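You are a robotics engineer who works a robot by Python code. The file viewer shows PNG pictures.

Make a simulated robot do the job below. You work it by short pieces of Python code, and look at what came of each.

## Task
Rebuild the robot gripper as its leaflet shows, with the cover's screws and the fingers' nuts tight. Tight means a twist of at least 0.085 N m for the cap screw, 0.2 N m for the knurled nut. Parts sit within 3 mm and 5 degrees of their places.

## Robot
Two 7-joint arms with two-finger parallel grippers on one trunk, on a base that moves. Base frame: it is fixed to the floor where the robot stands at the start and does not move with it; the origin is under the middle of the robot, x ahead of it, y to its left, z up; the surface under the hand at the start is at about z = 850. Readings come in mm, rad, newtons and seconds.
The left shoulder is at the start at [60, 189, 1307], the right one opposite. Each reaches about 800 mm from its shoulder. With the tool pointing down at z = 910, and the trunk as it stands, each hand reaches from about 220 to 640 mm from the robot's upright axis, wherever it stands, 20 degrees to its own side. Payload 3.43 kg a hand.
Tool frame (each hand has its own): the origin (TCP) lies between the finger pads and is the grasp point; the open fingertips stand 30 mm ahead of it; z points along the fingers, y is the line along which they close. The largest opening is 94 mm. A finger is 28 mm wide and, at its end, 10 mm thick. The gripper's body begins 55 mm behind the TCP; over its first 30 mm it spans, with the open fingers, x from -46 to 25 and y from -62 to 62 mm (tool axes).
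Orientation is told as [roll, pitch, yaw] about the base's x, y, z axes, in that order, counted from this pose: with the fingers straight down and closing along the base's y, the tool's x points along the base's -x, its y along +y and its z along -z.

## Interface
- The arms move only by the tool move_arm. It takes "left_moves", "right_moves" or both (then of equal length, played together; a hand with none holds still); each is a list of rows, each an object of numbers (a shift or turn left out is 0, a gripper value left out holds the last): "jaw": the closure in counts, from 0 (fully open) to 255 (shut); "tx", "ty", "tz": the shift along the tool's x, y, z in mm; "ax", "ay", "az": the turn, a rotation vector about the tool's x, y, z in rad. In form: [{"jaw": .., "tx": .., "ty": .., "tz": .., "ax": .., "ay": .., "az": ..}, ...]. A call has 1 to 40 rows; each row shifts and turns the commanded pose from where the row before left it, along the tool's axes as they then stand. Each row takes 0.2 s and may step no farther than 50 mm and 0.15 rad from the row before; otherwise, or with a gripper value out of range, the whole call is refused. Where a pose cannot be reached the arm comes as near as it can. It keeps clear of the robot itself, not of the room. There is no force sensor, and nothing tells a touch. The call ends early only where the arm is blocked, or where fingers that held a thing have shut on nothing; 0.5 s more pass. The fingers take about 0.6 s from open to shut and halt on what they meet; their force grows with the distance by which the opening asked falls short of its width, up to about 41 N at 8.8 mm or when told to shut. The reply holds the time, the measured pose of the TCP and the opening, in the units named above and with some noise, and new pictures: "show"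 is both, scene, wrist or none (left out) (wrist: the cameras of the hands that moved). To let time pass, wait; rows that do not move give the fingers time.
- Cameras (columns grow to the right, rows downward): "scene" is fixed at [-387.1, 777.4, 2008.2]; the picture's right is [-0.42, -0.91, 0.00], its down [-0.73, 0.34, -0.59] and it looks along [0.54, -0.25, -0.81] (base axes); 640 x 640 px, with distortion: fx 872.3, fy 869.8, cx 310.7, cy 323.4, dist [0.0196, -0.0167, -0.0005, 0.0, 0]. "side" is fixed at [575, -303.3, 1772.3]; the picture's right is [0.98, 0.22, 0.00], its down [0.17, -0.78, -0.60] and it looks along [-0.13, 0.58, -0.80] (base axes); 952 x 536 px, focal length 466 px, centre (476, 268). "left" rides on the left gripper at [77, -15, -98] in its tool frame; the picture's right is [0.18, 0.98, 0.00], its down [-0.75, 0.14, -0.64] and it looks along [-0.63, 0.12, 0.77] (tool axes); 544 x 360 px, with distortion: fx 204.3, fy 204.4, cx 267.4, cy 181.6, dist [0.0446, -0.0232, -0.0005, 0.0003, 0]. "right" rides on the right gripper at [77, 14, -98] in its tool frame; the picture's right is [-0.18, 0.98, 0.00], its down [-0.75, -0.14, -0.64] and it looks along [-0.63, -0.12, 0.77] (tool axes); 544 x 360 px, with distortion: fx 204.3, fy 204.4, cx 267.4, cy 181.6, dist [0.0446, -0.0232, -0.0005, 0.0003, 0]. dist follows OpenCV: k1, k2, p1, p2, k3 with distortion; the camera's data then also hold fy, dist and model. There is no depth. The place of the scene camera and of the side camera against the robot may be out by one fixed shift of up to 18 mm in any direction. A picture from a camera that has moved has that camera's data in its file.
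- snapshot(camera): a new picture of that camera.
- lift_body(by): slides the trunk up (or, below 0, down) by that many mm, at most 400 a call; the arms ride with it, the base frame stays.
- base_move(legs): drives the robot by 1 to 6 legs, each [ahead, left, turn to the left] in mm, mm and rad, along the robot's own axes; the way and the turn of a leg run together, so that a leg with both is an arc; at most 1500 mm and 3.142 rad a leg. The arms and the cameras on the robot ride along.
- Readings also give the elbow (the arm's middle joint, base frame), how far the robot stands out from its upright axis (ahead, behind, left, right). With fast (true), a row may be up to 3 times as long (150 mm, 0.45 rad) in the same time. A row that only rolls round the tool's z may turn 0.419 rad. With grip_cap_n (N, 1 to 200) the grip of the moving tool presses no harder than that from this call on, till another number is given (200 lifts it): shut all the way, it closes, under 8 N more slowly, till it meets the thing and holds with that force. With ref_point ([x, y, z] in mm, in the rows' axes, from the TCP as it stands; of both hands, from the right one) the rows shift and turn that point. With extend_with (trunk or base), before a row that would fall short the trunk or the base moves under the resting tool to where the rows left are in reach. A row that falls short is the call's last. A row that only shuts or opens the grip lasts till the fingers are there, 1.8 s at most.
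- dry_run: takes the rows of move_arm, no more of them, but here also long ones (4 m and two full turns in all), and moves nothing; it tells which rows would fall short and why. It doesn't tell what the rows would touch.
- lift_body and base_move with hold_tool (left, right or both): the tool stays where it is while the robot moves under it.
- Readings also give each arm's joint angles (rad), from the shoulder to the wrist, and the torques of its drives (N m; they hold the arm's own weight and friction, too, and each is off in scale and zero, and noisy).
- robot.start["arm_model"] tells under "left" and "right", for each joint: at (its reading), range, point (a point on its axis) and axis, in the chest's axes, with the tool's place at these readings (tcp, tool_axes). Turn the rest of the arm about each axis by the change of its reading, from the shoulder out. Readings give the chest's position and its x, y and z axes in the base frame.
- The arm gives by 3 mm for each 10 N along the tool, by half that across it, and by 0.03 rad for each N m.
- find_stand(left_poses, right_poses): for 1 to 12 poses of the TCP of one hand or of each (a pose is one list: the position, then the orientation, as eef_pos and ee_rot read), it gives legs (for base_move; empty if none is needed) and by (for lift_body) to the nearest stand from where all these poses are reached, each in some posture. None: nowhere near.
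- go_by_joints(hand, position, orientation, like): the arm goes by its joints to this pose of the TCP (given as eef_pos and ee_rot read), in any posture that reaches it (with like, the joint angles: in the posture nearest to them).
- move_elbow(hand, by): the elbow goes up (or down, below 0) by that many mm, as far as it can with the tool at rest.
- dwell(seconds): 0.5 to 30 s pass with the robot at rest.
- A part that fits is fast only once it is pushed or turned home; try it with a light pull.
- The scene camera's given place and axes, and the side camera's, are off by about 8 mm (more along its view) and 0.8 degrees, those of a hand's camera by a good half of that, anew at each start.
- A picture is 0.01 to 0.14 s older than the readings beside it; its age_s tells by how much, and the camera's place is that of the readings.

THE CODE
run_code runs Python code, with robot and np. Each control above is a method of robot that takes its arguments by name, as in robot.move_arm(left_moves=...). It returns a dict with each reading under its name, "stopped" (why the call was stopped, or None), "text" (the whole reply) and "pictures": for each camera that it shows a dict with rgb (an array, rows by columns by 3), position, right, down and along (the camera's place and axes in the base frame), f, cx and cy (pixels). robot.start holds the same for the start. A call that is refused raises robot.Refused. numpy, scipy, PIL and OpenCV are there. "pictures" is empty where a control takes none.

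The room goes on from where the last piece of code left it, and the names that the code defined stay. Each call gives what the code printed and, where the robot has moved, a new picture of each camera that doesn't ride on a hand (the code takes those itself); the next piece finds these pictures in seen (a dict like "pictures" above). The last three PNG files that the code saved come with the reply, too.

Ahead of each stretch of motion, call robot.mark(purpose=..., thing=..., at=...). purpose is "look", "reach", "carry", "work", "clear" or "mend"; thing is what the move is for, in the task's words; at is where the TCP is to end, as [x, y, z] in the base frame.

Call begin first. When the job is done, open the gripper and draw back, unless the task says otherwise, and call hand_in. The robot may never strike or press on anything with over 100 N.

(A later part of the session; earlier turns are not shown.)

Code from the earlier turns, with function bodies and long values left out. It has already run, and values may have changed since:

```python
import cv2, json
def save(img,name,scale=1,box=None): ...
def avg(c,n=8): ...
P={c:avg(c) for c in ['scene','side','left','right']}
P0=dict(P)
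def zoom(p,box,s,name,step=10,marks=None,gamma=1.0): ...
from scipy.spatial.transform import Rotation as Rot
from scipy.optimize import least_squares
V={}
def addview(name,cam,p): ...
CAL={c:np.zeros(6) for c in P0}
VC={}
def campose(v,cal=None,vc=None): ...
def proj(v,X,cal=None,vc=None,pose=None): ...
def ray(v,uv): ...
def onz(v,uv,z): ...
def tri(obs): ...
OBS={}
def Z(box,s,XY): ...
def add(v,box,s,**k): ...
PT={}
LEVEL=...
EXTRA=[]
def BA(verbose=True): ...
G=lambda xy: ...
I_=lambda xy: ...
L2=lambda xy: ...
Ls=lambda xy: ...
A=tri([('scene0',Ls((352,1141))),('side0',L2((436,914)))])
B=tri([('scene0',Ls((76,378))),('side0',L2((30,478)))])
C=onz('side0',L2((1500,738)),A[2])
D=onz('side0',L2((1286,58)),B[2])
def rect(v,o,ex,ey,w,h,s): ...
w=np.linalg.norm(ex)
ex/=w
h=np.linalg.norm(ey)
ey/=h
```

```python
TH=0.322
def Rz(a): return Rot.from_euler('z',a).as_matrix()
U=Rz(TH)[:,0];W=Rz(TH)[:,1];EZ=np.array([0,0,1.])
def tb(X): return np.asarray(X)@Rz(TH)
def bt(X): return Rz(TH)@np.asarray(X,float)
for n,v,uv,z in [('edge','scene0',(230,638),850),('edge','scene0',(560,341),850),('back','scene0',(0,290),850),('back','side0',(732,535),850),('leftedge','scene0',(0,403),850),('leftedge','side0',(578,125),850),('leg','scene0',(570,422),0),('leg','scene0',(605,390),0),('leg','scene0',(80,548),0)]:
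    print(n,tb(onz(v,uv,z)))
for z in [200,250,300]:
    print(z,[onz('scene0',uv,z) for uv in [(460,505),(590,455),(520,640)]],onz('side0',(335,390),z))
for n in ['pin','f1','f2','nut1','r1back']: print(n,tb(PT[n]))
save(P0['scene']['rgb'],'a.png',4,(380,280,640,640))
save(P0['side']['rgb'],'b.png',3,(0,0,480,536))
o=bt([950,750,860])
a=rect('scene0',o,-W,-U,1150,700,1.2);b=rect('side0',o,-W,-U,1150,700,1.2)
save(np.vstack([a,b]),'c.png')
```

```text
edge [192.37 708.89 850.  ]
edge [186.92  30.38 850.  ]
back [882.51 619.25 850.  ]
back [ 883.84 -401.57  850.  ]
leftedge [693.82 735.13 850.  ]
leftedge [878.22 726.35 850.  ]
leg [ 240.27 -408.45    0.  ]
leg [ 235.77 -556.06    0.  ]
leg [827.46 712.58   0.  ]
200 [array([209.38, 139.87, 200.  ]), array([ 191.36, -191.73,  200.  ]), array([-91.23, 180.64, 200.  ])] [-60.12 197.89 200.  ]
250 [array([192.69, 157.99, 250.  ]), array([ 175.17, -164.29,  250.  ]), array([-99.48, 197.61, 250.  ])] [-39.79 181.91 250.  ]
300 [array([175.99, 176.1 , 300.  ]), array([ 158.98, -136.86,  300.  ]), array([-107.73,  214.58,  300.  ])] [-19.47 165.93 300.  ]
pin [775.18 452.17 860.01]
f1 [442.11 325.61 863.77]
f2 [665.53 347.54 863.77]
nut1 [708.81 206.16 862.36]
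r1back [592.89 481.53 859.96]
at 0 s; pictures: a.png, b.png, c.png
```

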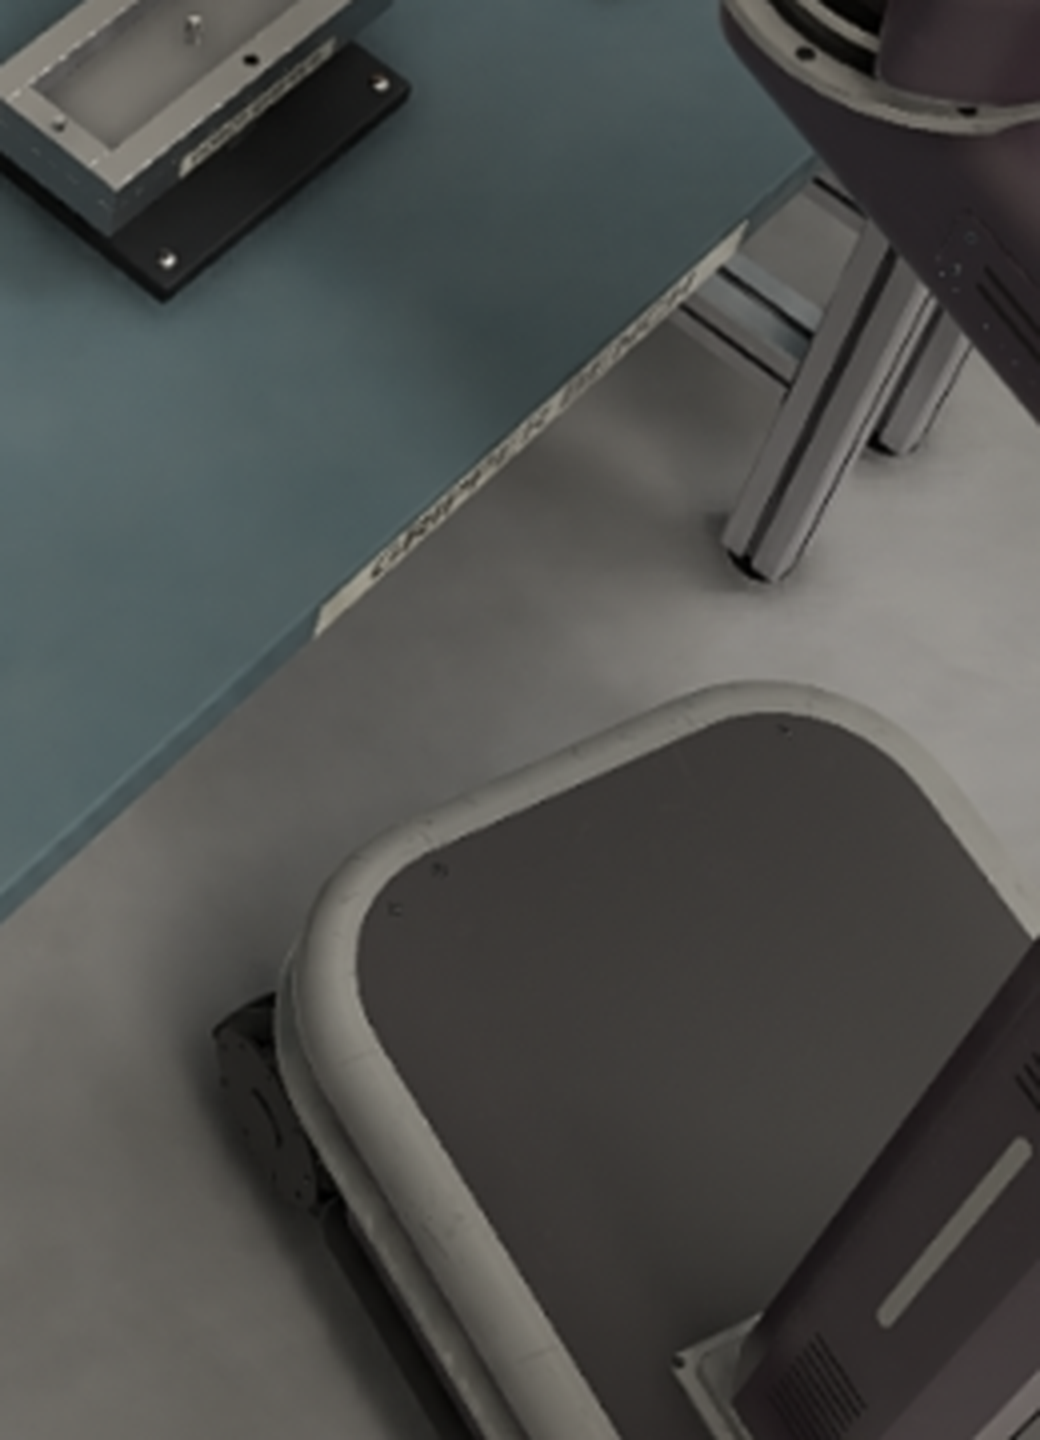

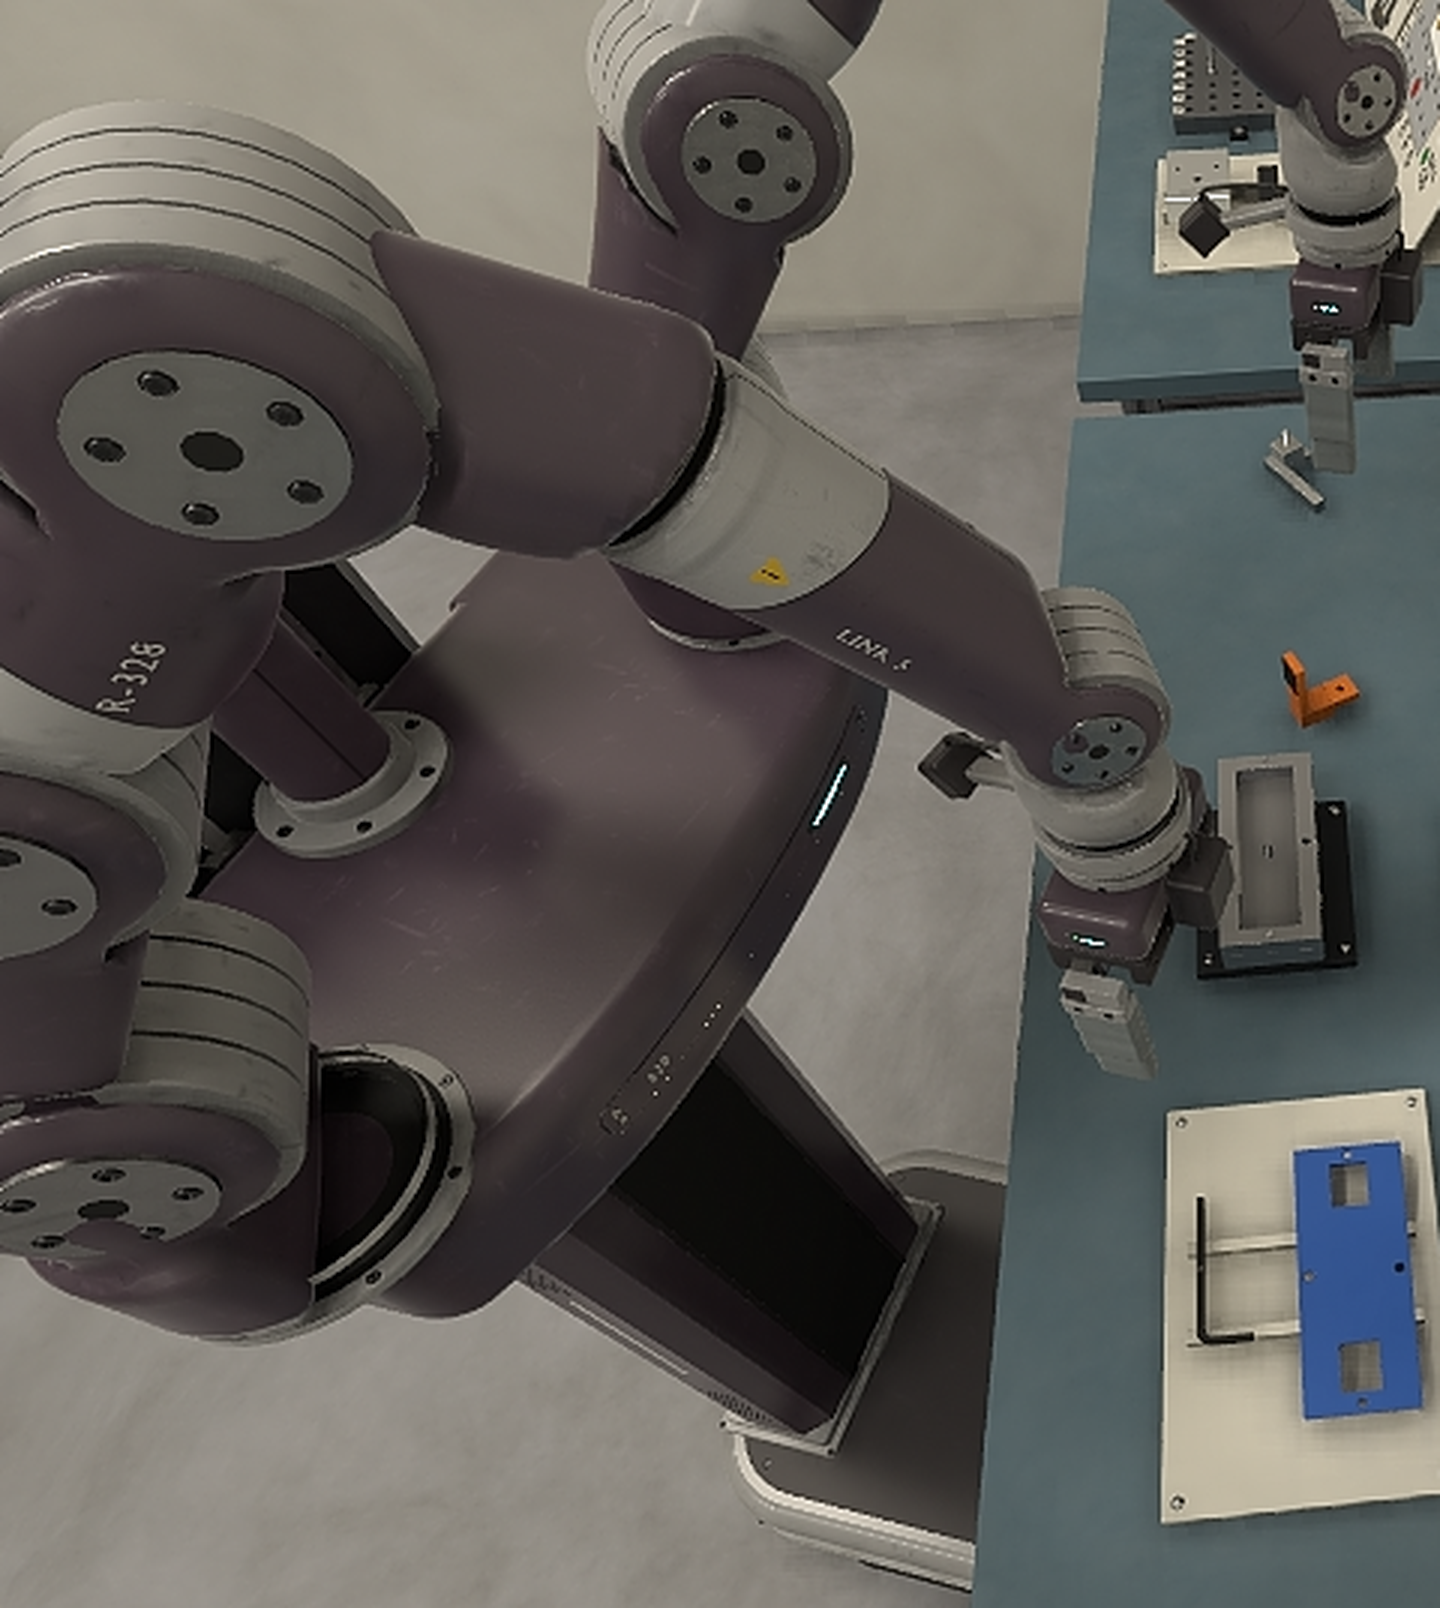

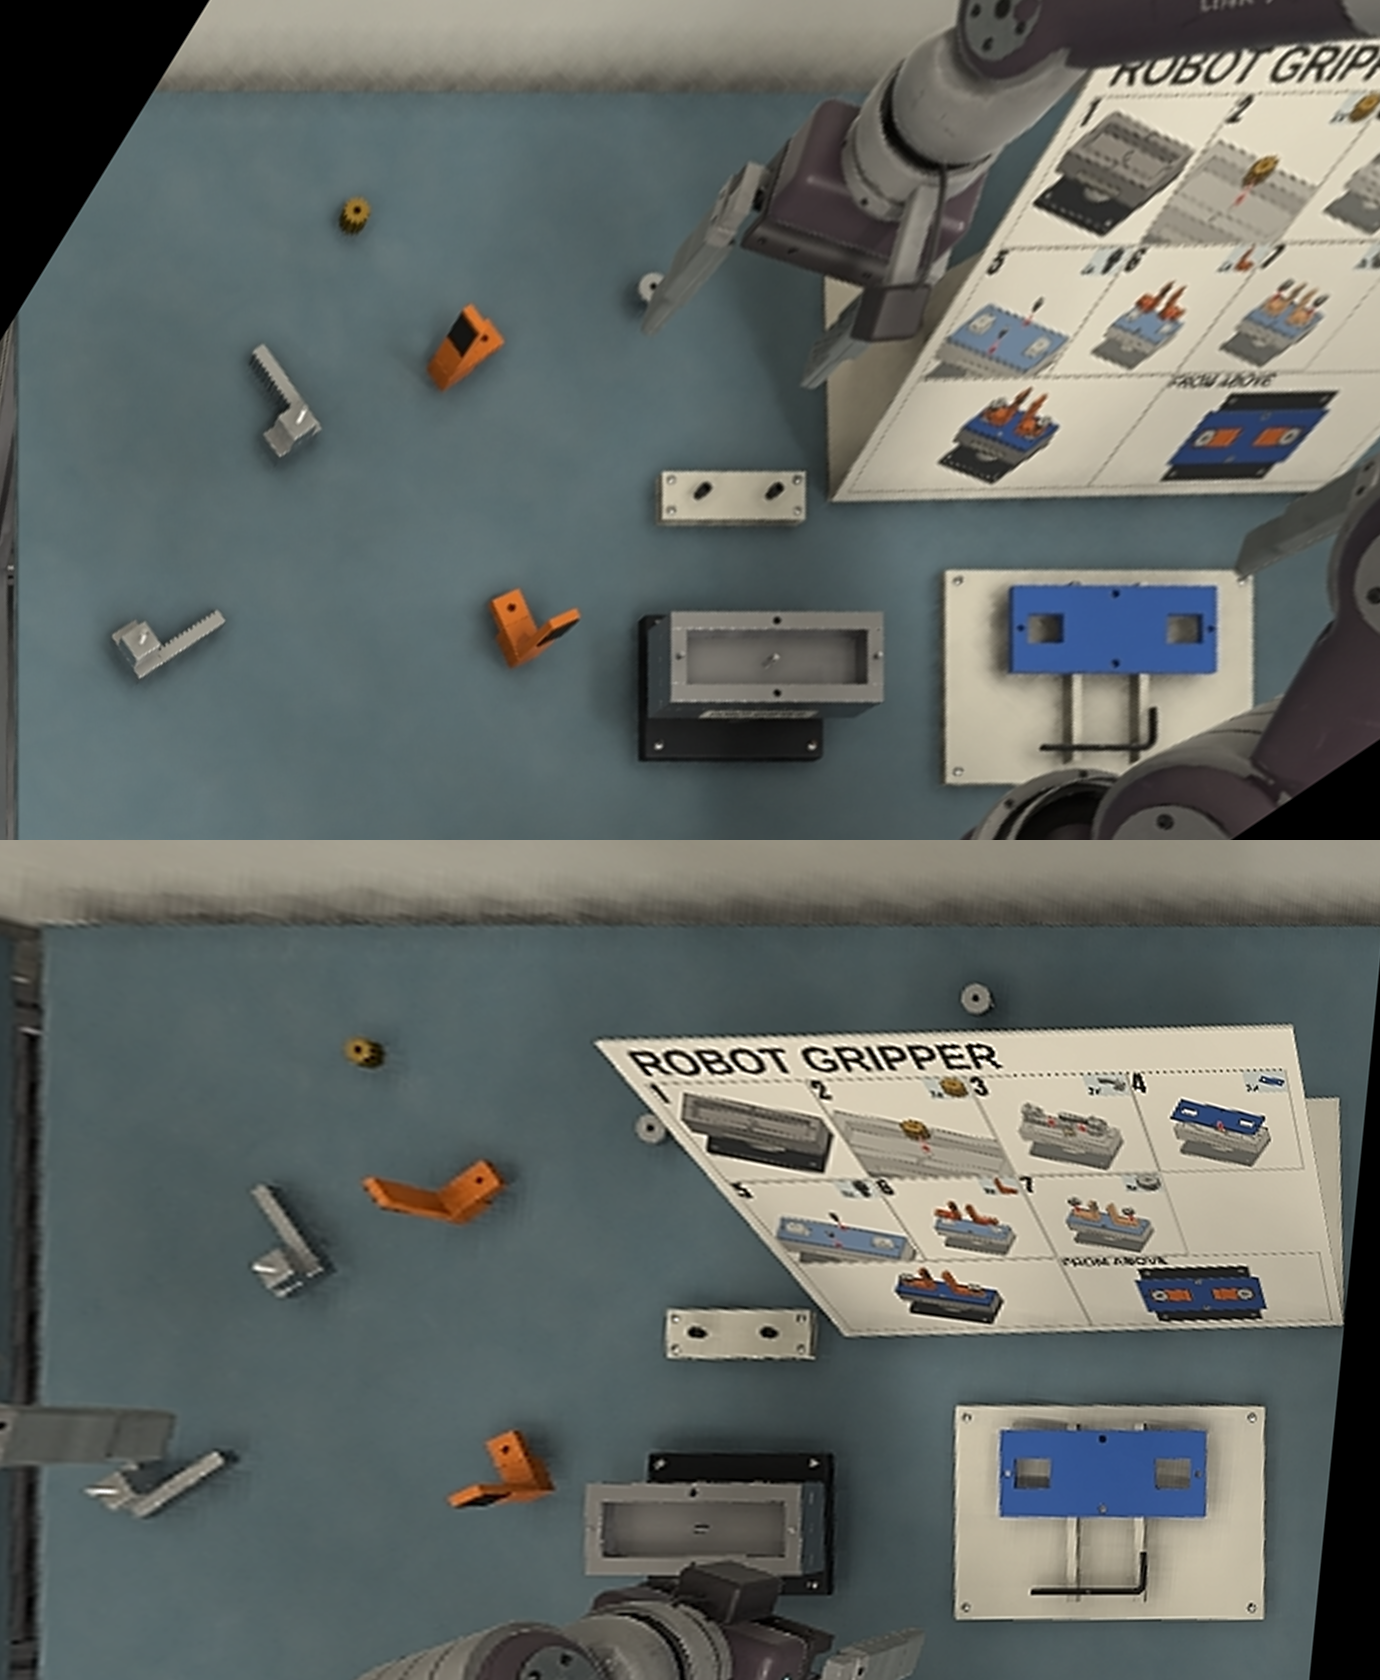

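```python
for i in range(4):
    p=robot.snapshot(camera='left')['pictures']['left'];print(p['position'],p['along']*1000,p['right']*1000,p['rgb'][100,100])
R0=np.diag([-1.,1,-1])
def Rrpy(r): return Rot.from_euler('xyz',r).as_matrix()@R0
def Ry(yaw): return Rz(yaw)@R0
def rpy(R): return Rot.from_matrix(R@R0.T).as_euler('xyz')
for h in ['left','right']:
    R=Rrpy(robot.start[h+'_ee_rot']);p=np.array(robot.start[h+'_eef_pos'])
    print(h,(V[h+'0']['position']-p)@R,'\n',R.T@V[h+'0']['R']*1000)
r=robot.find_stand(left_poses=[[592,674,882,0,0,.3],[317,250,935,0,0,.32],[200,741,893,0,0,.3]],right_poses=[[455,-29,890,0,0,1.89],[317,250,940,0,0,1.89]])
print(r['text'])
print('col',onz('side0',(307,405),240),onz('side0',(275,477),240))
print('chest',onz('side0',(277,265),1170),onz('side0',(270,310),1130))
zoom(P0['scene'],(140,425,220,505),14,'a.png',gamma=.8)
zoom(P0['scene'],(295,315,355,375),16,'b.png',gamma=.8)
o=bt([470,-75,867.4]);save(np.vstack([rect(v,o,-W,-U,200,100,6) for v in['scene0','side0']]),'c.png')
```

```text
[ 266.2  443.7 1274.5] [ 629.9  116.1 -768. ] [-182.4  983.2   -0.9] [ 87 102 103]
[ 266.2  443.7 1274.5] [ 629.9  116.1 -768. ] [-182.4  983.2   -0.9] [82 96 97]
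[ 266.2  443.7 1274.5] [ 629.9  116.1 -768. ] [-182.4  983.2   -0.9] [81 96 95]
[ 266.2  443.7 1274.5] [ 629.9  116.1 -768. ] [-182.4  983.2   -0.9] [84 98 98]
left [ 77.81 -17.22 -96.69] 
 [[ 181.38 -754.48 -630.76]
 [ 983.41  138.59  117.03]
 [  -0.88 -641.52  767.11]]
right [ 78.1   14.4  -98.07] 
 [[-183.4  -753.19 -631.72]
 [ 983.04 -141.19 -117.06]
 [  -1.02 -642.47  766.31]]
legs: [[75.0, 300.0, 0.0]]
by: -200.0
col [-114.53  115.63  240.  ] [-112.55 -114.38  240.  ]
chest [ 161.54   60.96 1170.  ] [ 164.73    1.3  1130.  ]
at 0 s; pictures: scene, side, a.png, b.png, c.png
```

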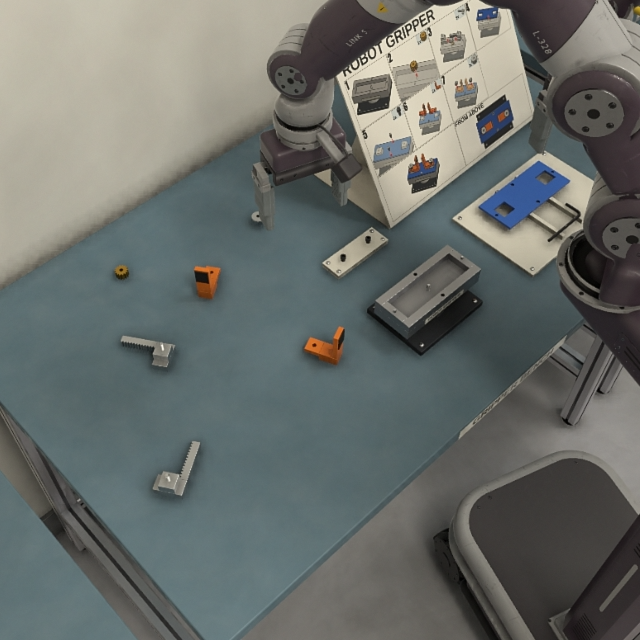

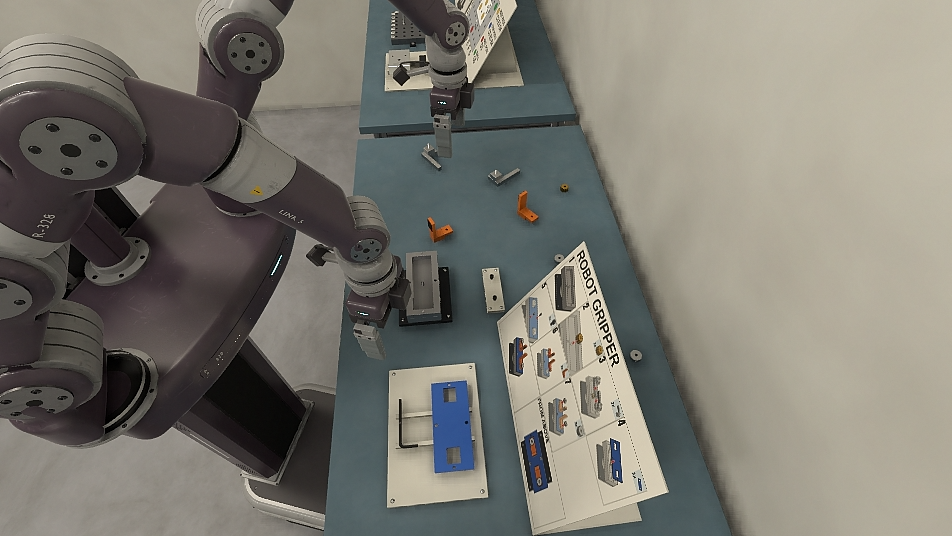

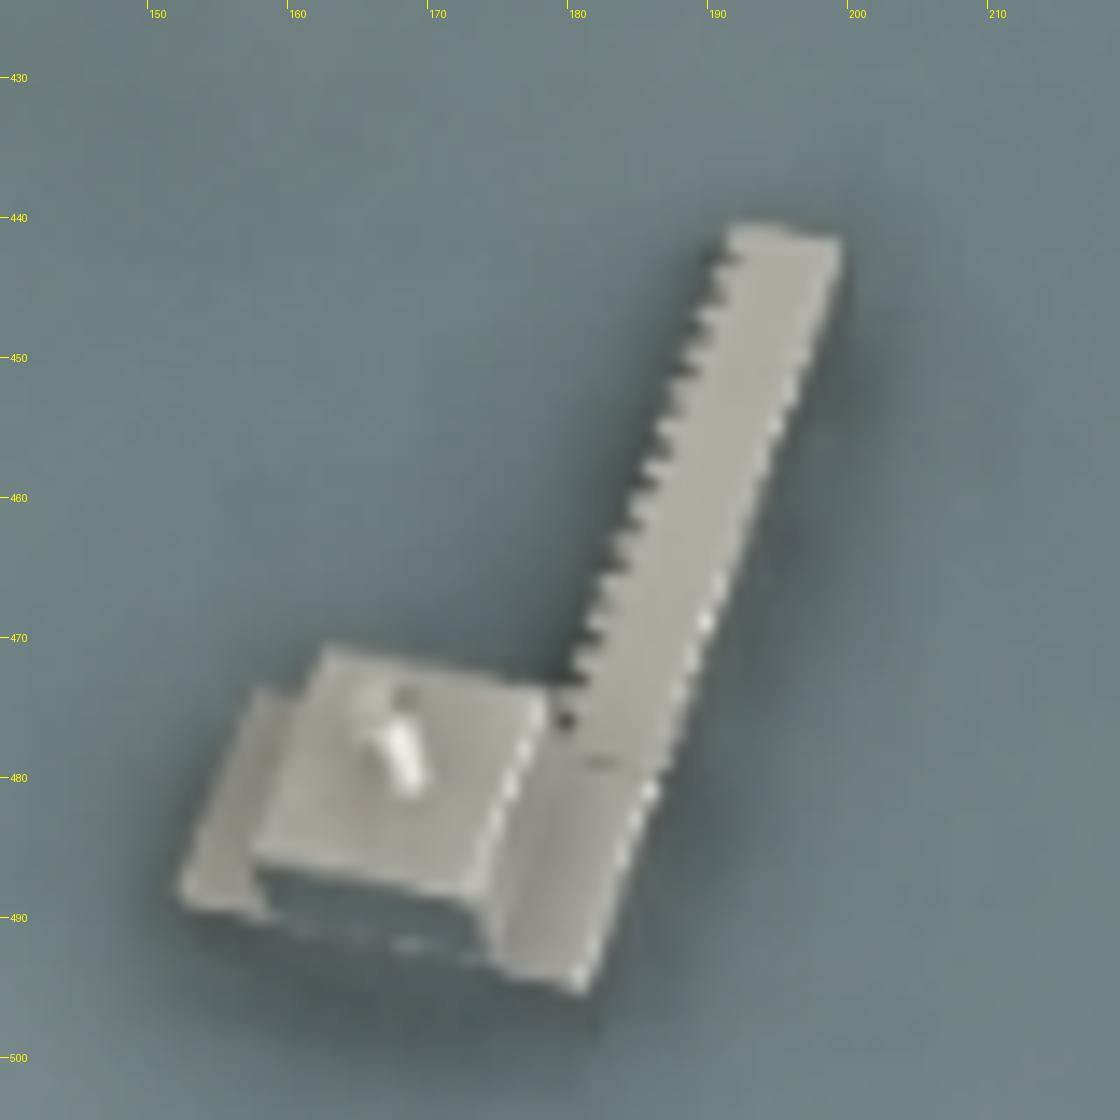

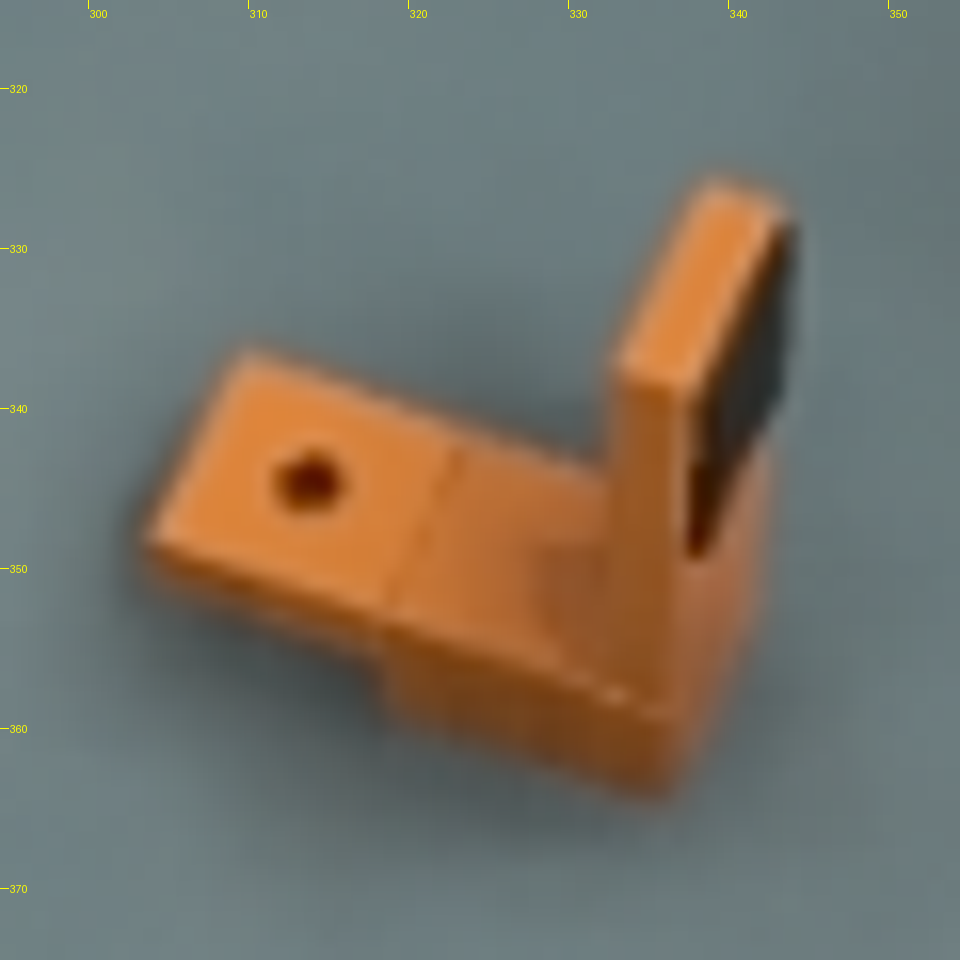

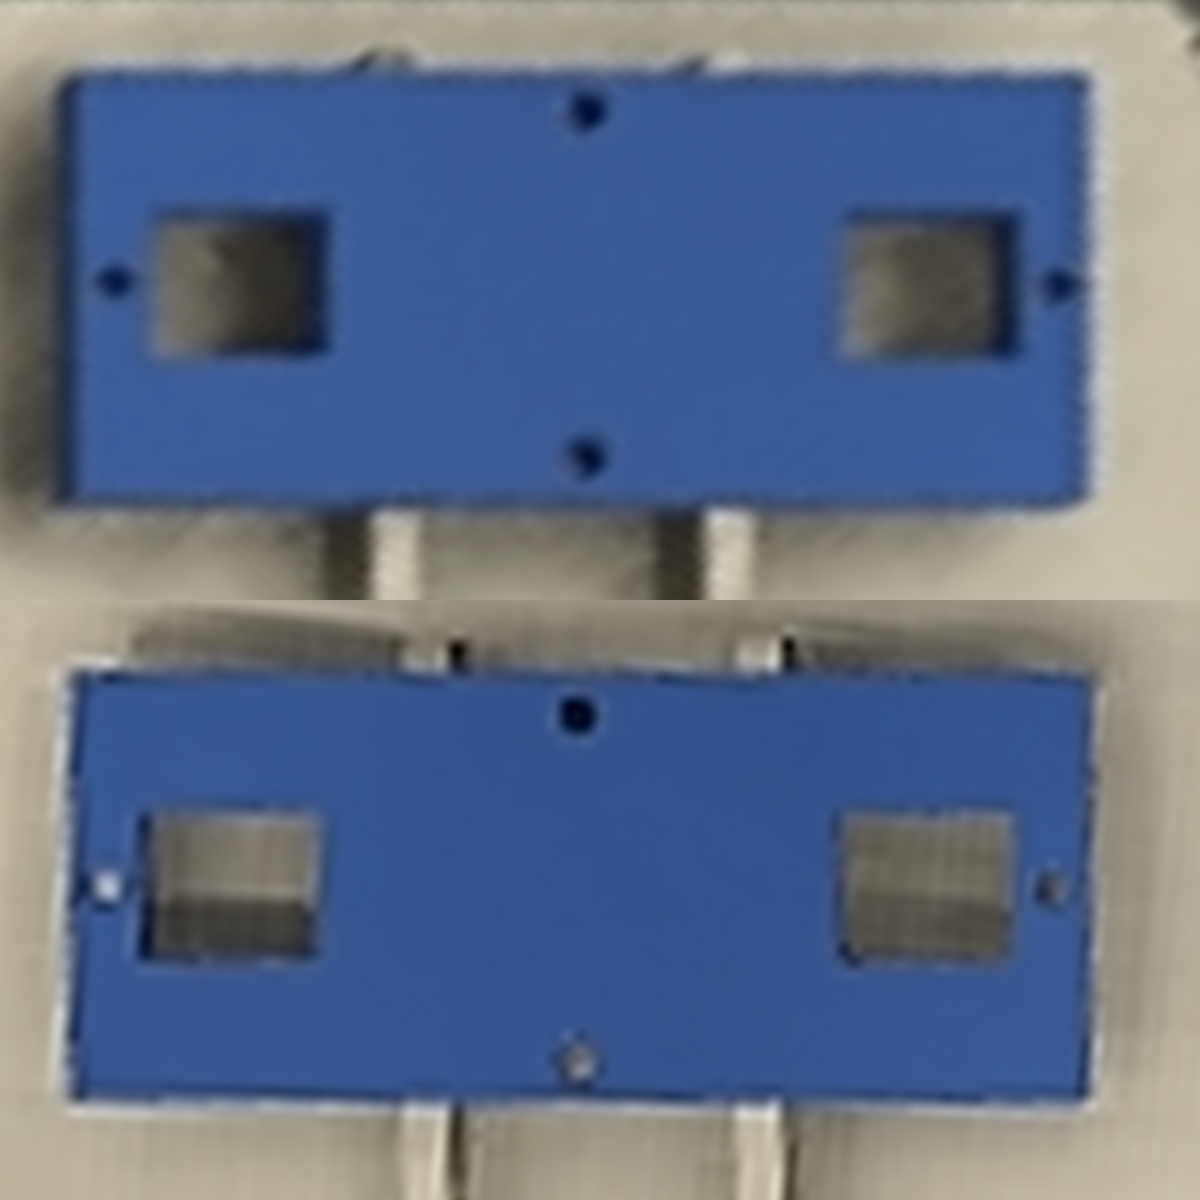

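```python
robot.mark(purpose='reach',thing='pinion',at=[592,674,882])
r=robot.base_move(legs=[[-2,323,-0.15]],hold_tool='right')
print(r['text'])
LAST=r
for h in ['left','right']:
    addview(h+'1',h,avg(h))
    R=Rrpy(r[h+'_ee_rot']);p=np.array(r[h+'_eef_pos'])
    print(h,(V[h+'1']['position']-p)@R,'\n',R.T@V[h+'1']['R']*1000)
def marks(v): 
    o,R=campose(v)
    return [proj(v,X) for X in PT.values() if ((X-o)@R)[2]>0.45*np.linalg.norm(X-o)]
zoom(V['left1'],(0,0,544,260),3,'a.png',20,marks('left1'));zoom(V['right1'],(0,0,544,260),3,'b.png',20,marks('right1'))
```

```text
t: 7.1
left_eef_pos: [426.0, 728.0, 1177.3]
left_ee_rot: [-0.001, 0.001, -0.142]
left_finger_gap: 93.9
left_joint angles: [0.763, 0.513, 0.016, 1.899, 0.0, 0.714, -0.763]
left_joint torques: [0.02, -11.33, -7.19, -3.71, -0.06, -0.08, 0.01]
left_elbow: [258.8, 610.1, 1564.2]
right_eef_pos: [349.7, 31.8, 1139.7]
right_ee_rot: [0.0, 0.002, 0.005]
right_finger_gap: 94.1
right_joint angles: [0.168, 0.267, 0.326, 2.089, -0.002, 0.459, -0.312]
right_joint torques: [-0.17, -11.67, -7.87, -2.57, -0.07, -0.09, -0.02]
right_elbow: [205.3, 76.4, 1575.7]
trunk travel left (down, up): [-879.0, 111.0]
robot x, y, heading: [20.9, 321.2, -0.141]
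stands out: [415.0, 230.0, 521.0, 304.0]
chest position: [23.5, 321.8, 1306.8]
chest axes: [[0.99, -0.141, -0.0013], [0.141, 0.99, -0.0004], [0.0014, 0.0002, 1.0]]
left [ 77.14 -15.86 -99.11] 
 [[ 184.27 -753.94 -630.57]
 [ 982.88  140.96  118.68]
 [  -0.59 -641.64  767.01]]
right [ 76.73  13.68 -98.05] 
 [[-185.63 -753.3  -630.94]
 [ 982.62 -141.84 -119.75]
 [   0.71 -642.2   766.54]]
at 7 s; pictures: scene, side, a.png, b.png
```

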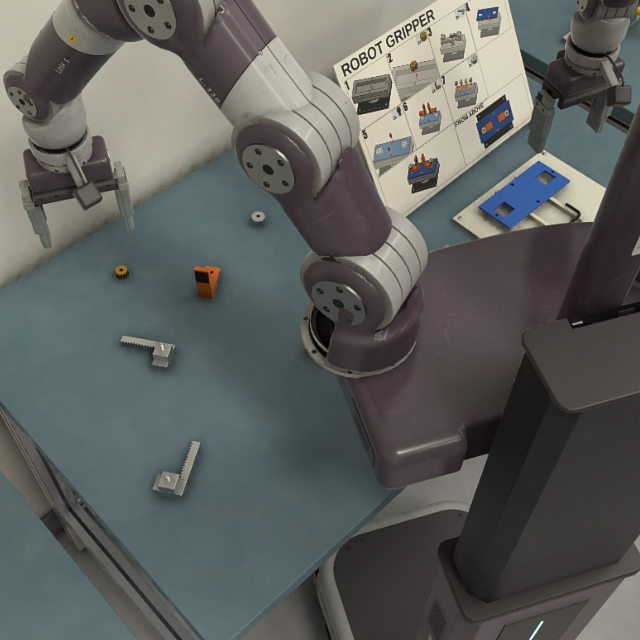

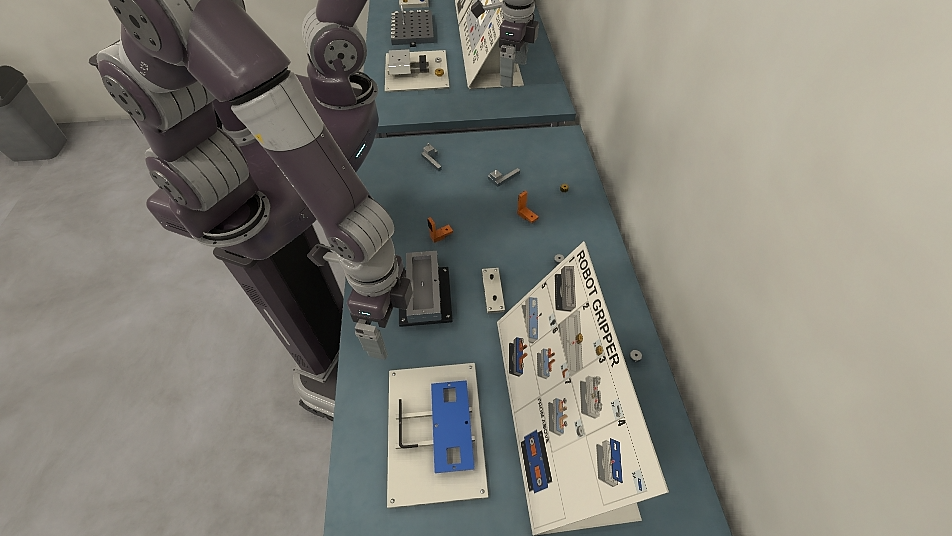

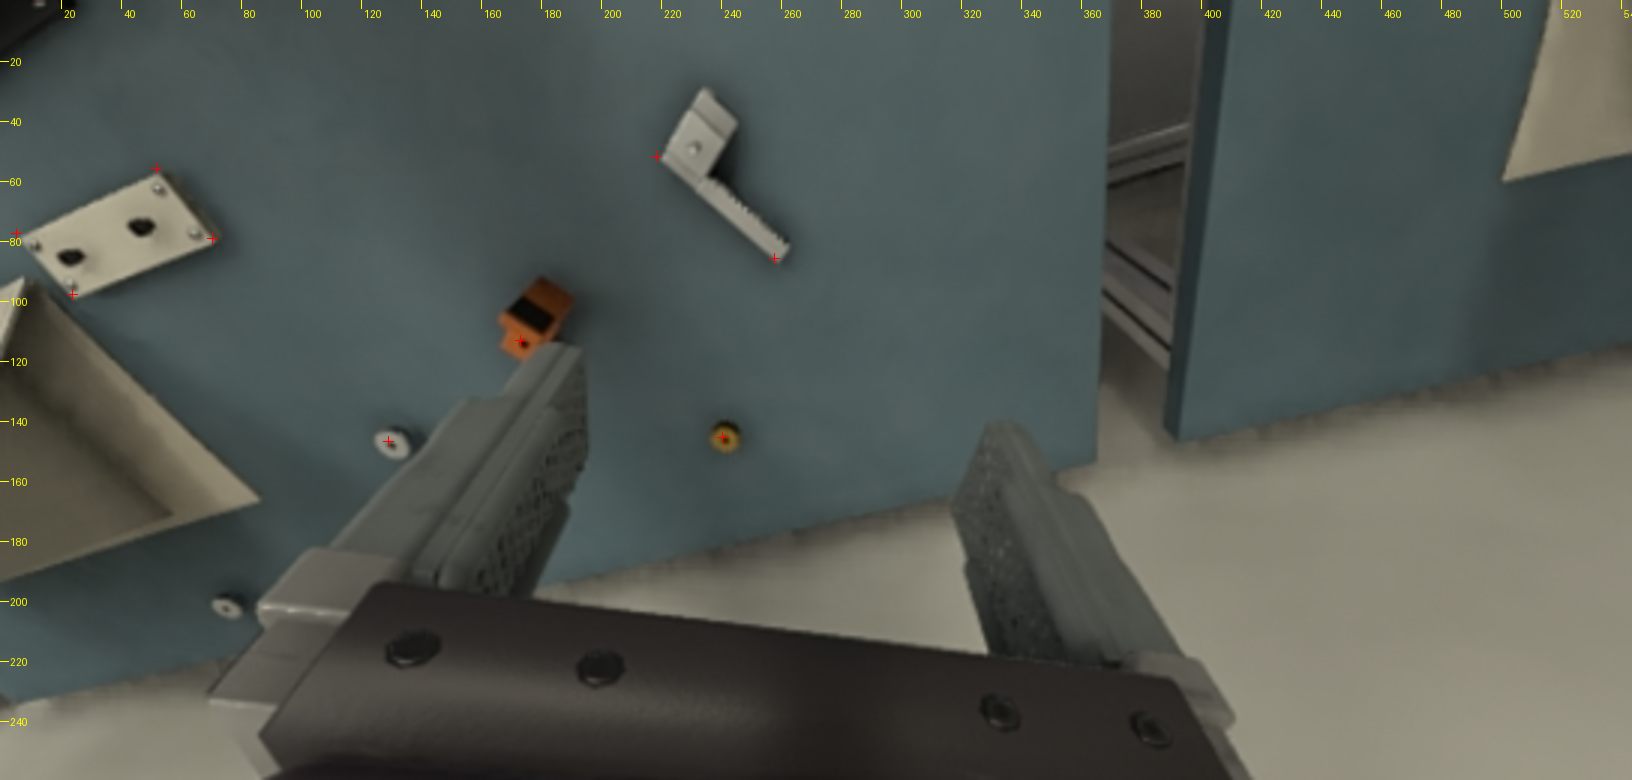

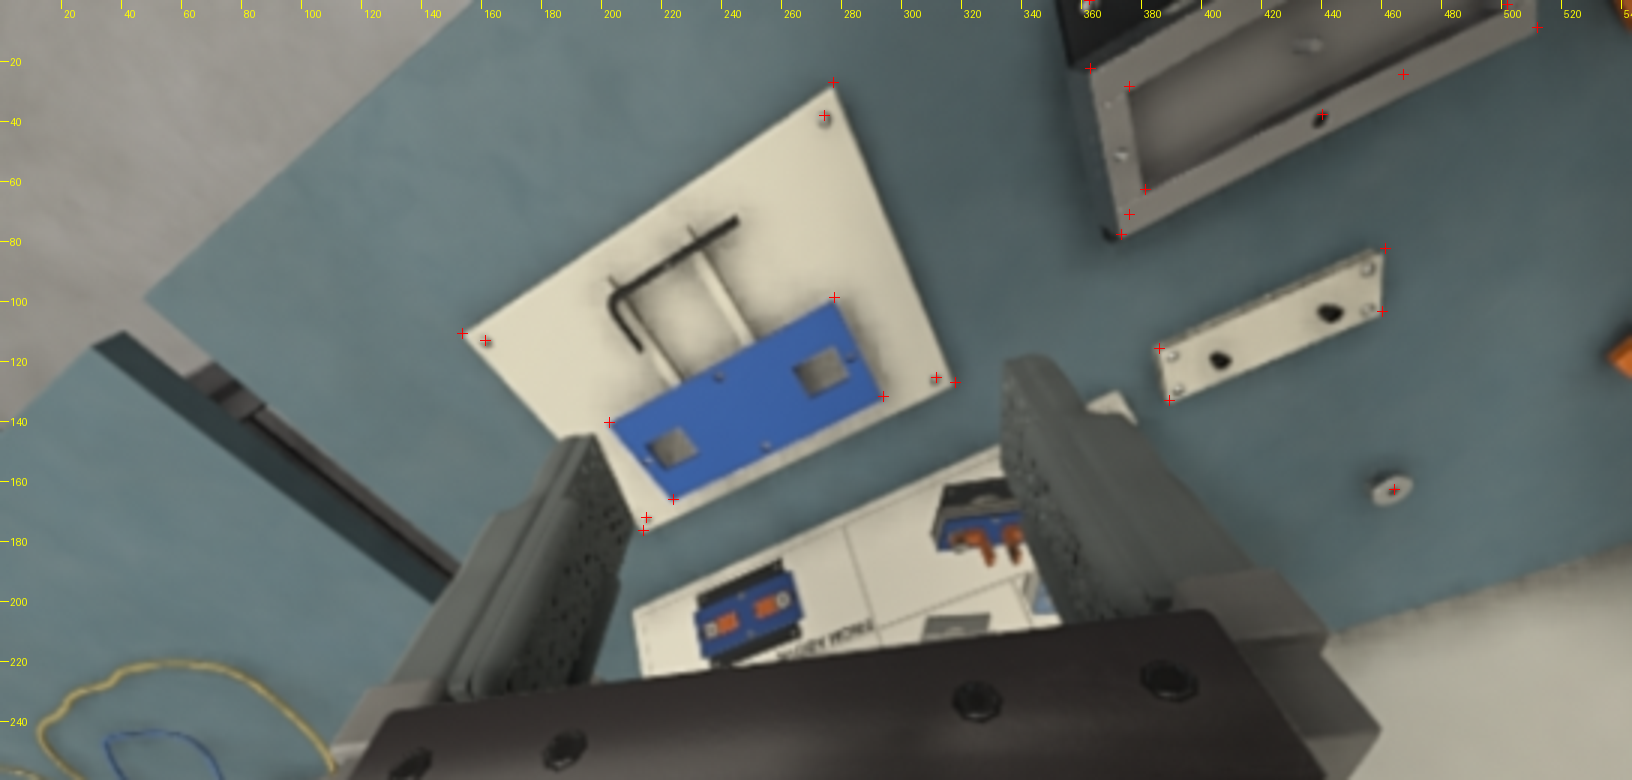

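```python
def mount(h):
    s=1 if h=='left' else -1
    a=np.radians(10.6);t=np.radians(39.94)
    Rm=Rz(-s*a)@np.array([[0,1,0],[-np.cos(t),0,-np.sin(t)],[-np.sin(t),0,np.cos(t)]]).T
    return np.array([77.2,-s*14.5,-98]),Rm
def Rmean(Rs): return Rot.from_matrix(np.array(Rs)).mean().as_matrix()
def reading(h,r=None):
    r=r or LAST; return np.array(r[h+'_eef_pos'],float),Rrpy(r[h+'_ee_rot'])
def fuse(name,r):
    q=V[name];h=q['cam'];pm,Rm=mount(h)
    Rc=q['R']@Rm.T;pc=q['position']-Rc@pm
    pe,Re=reading(h,r)
    q['pc'],q['Rc'],q['pe'],q['Re']=pc,Rc,pe,Re
    q['tp']=(pc+pe)/2;q['tR']=Rmean([Rc,Re])
    q['position']=q['tp']+q['tR']@pm;q['R']=q['tR']@Rm;q['gap']=r[h+'_finger_gap']
for h in['left','right']:
    fuse(h+'0',robot.start);fuse(h+'1',LAST)
def look(name,h='left',n=8):
    addview(name,h,avg(h,n))
    if h in('left','right'):
        fuse(name,LAST);q=V[name];q['cmd']=(CMD[h][0].copy(),CMD[h][1].copy())
        print(name,'cam-derived',q['pc'],rpy(q['Rc'])*1000,'eef',q['pe'],rpy(q['Re'])*1000)
    return V[name]
def toolpose(v):
    # corrected tool pose of a view
    q=V[v];pm,Rm=mount(q['cam']);e=VC.get(v,np.zeros(6))
    o=q['position']+q['R']@e[:3];R=q['R']@Rot.from_rotvec(e[3:]).as_matrix()@Rm.T
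    return o-R@pm,R
CMD={h:[V[h+'1']['tp'].copy(),V[h+'1']['tR'].copy()] for h in['left','right']}
JAW={'left':0,'right':0}
def jaw(gap): return int(round(np.clip((94-gap)/94*255,0,255)))
def mkrows(h,poses,start=None):
    p,R=start or CMD[h];rows=[]
    for P_,R_,j in poses:
        t=(P_-p)@R;a=Rot.from_matrix(R.T@R_).as_rotvec()
        row=dict(tx=float(t[0]),ty=float(t[1]),tz=float(t[2]),ax=float(a[0]),ay=float(a[1]),az=float(a[2]))
        row={k:(0. if abs(x)<1e-7 else x) for k,x in row.items()}
        if j is not None: row['jaw']=j
        rows.append(row);p,R=P_,R_
    return rows
def yawof(R): return rpy(R)[2]
def path(h,pts,R=None,dyaw=None,gap=None,step=40,astep=.14,rot=(0,1),blend=25,start=None):
    # flowing path through pts (corners rounded); turn spread over the fraction rot of the way
    p0,Ra=start or CMD[h];R=Ra if R is None else R
    Q=[p0]+[np.array(p,float) for p in pts];S=[Q[0]]
    for i in range(1,len(Q)-1):
        a,b=Q[i-1]-Q[i],Q[i+1]-Q[i];la,lb=np.linalg.norm(a),np.linalg.norm(b);d=min(blend,la*.45,lb*.45)
        A,B=Q[i]+a/la*d,Q[i]+b/lb*d
        S+=[(1-t)**2*A+2*t*(1-t)*Q[i]+t*t*B for t in np.linspace(0,1,7)]
    S=np.array(S+[Q[-1]]);s=np.r_[0,np.cumsum(np.linalg.norm(np.diff(S,axis=0),axis=1))];L=max(s[-1],1e-6)
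    if dyaw is None: dyaw=(yawof(R)-yawof(Ra)+np.pi)%(2*np.pi)-np.pi
    rest=Rot.from_matrix((Rz(dyaw)@Ra).T@R).as_rotvec();ang=abs(dyaw)+np.linalg.norm(rest)
    f=np.linspace(0,1,2001);g=np.clip((f-rot[0])/(rot[1]-rot[0]),0,1)
    c=np.r_[0,np.cumsum(np.maximum(np.diff(f)*L/step,np.diff(g)*ang/astep))];n=max(1,int(np.ceil(c[-1]-1e-6)))
    out=[]
    for k in range(1,n+1):
        ff=np.interp(c[-1]*k/n,c,f);gg=np.interp(ff,f,g)
        P_=np.array([np.interp(ff*L,s,S[:,i]) for i in range(3)]) if k<n else Q[-1]
        out.append((P_,Rz(dyaw*gg)@Ra@Rot.from_rotvec(rest*gg).as_matrix(),None if gap is None else jaw(gap)))
    return out
LOG=[]
def run(h,poses,quiet=False,**kw):
    global LAST
    for i in range(0,len(poses),40):
        ps=poses[i:i+40]
        r=robot.move_arm(**{h+'_moves':mkrows(h,ps)},**kw);LAST=r
        CMD[h]=[ps[-1][0].copy(),ps[-1][1].copy()];LOG.append((h,CMD[h],r))
        p,R=reading(h)
        if not quiet: print('t',r['t'],'cmd',CMD[h][0],'err',p-CMD[h][0],Rot.from_matrix(R@CMD[h][1].T).as_rotvec()*1000,'gap',r[h+'_finger_gap'],'q7',r[h+'_joint angles'][6],'tau',r[h+'_joint torques'],'chest z',r['chest position'][2])
        if r['stopped']:
            print('STOPPED',r['text']);CMD[h]=[p,R];raise RuntimeError('stopped')
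    return r
def dry(h,poses): print(robot.dry_run(**{h+'_moves':mkrows(h,poses[:40])})['text'])
def go(h,pts,**k):
    kw={x:k.pop(x) for x in['grip_cap_n','quiet'] if x in k}
    return run(h,path(h,pts,**k),**kw)
def grip(h,j,**kw): return run(h,[(CMD[h][0],CMD[h][1],j)],**kw)
dry('left',path('left',[[592,674,940],[592,674,882]],R=Ry(TH)))
robot.mark(purpose='reach',thing='pinion',at=[592,674,882])
go('left',[[592,674,935]],R=Ry(TH),gap=45)
look('L2');zoom(V['L2'],(0,0,544,260),3,'a.png',20,marks('L2'))
uv=proj('L2',PT['pin']).astype(int);zoom(V['L2'],(uv[0]-30,uv[1]-30,uv[0]+30,uv[1]+30),16,'b.png');print(uv)
```

```text
every row is in reach
t 9.2 cmd [592. 674. 935.] err [ 0.9  0.1 -1.7] [3.16 3.17 3.  ] gap 45.0 q7 -0.014 tau [0.19, -16.67, -8.67, -3.98, 0.11, -0.04, -0.06] chest z 1305.7
L2 cam-derived [592.92 672.84 933.21] [  2.72   2.93 326.27] eef [592.9 674.1 933.3] [  4.   2. 325.]
[265 123]
at 9 s; pictures: scene, side, a.png, b.png
```

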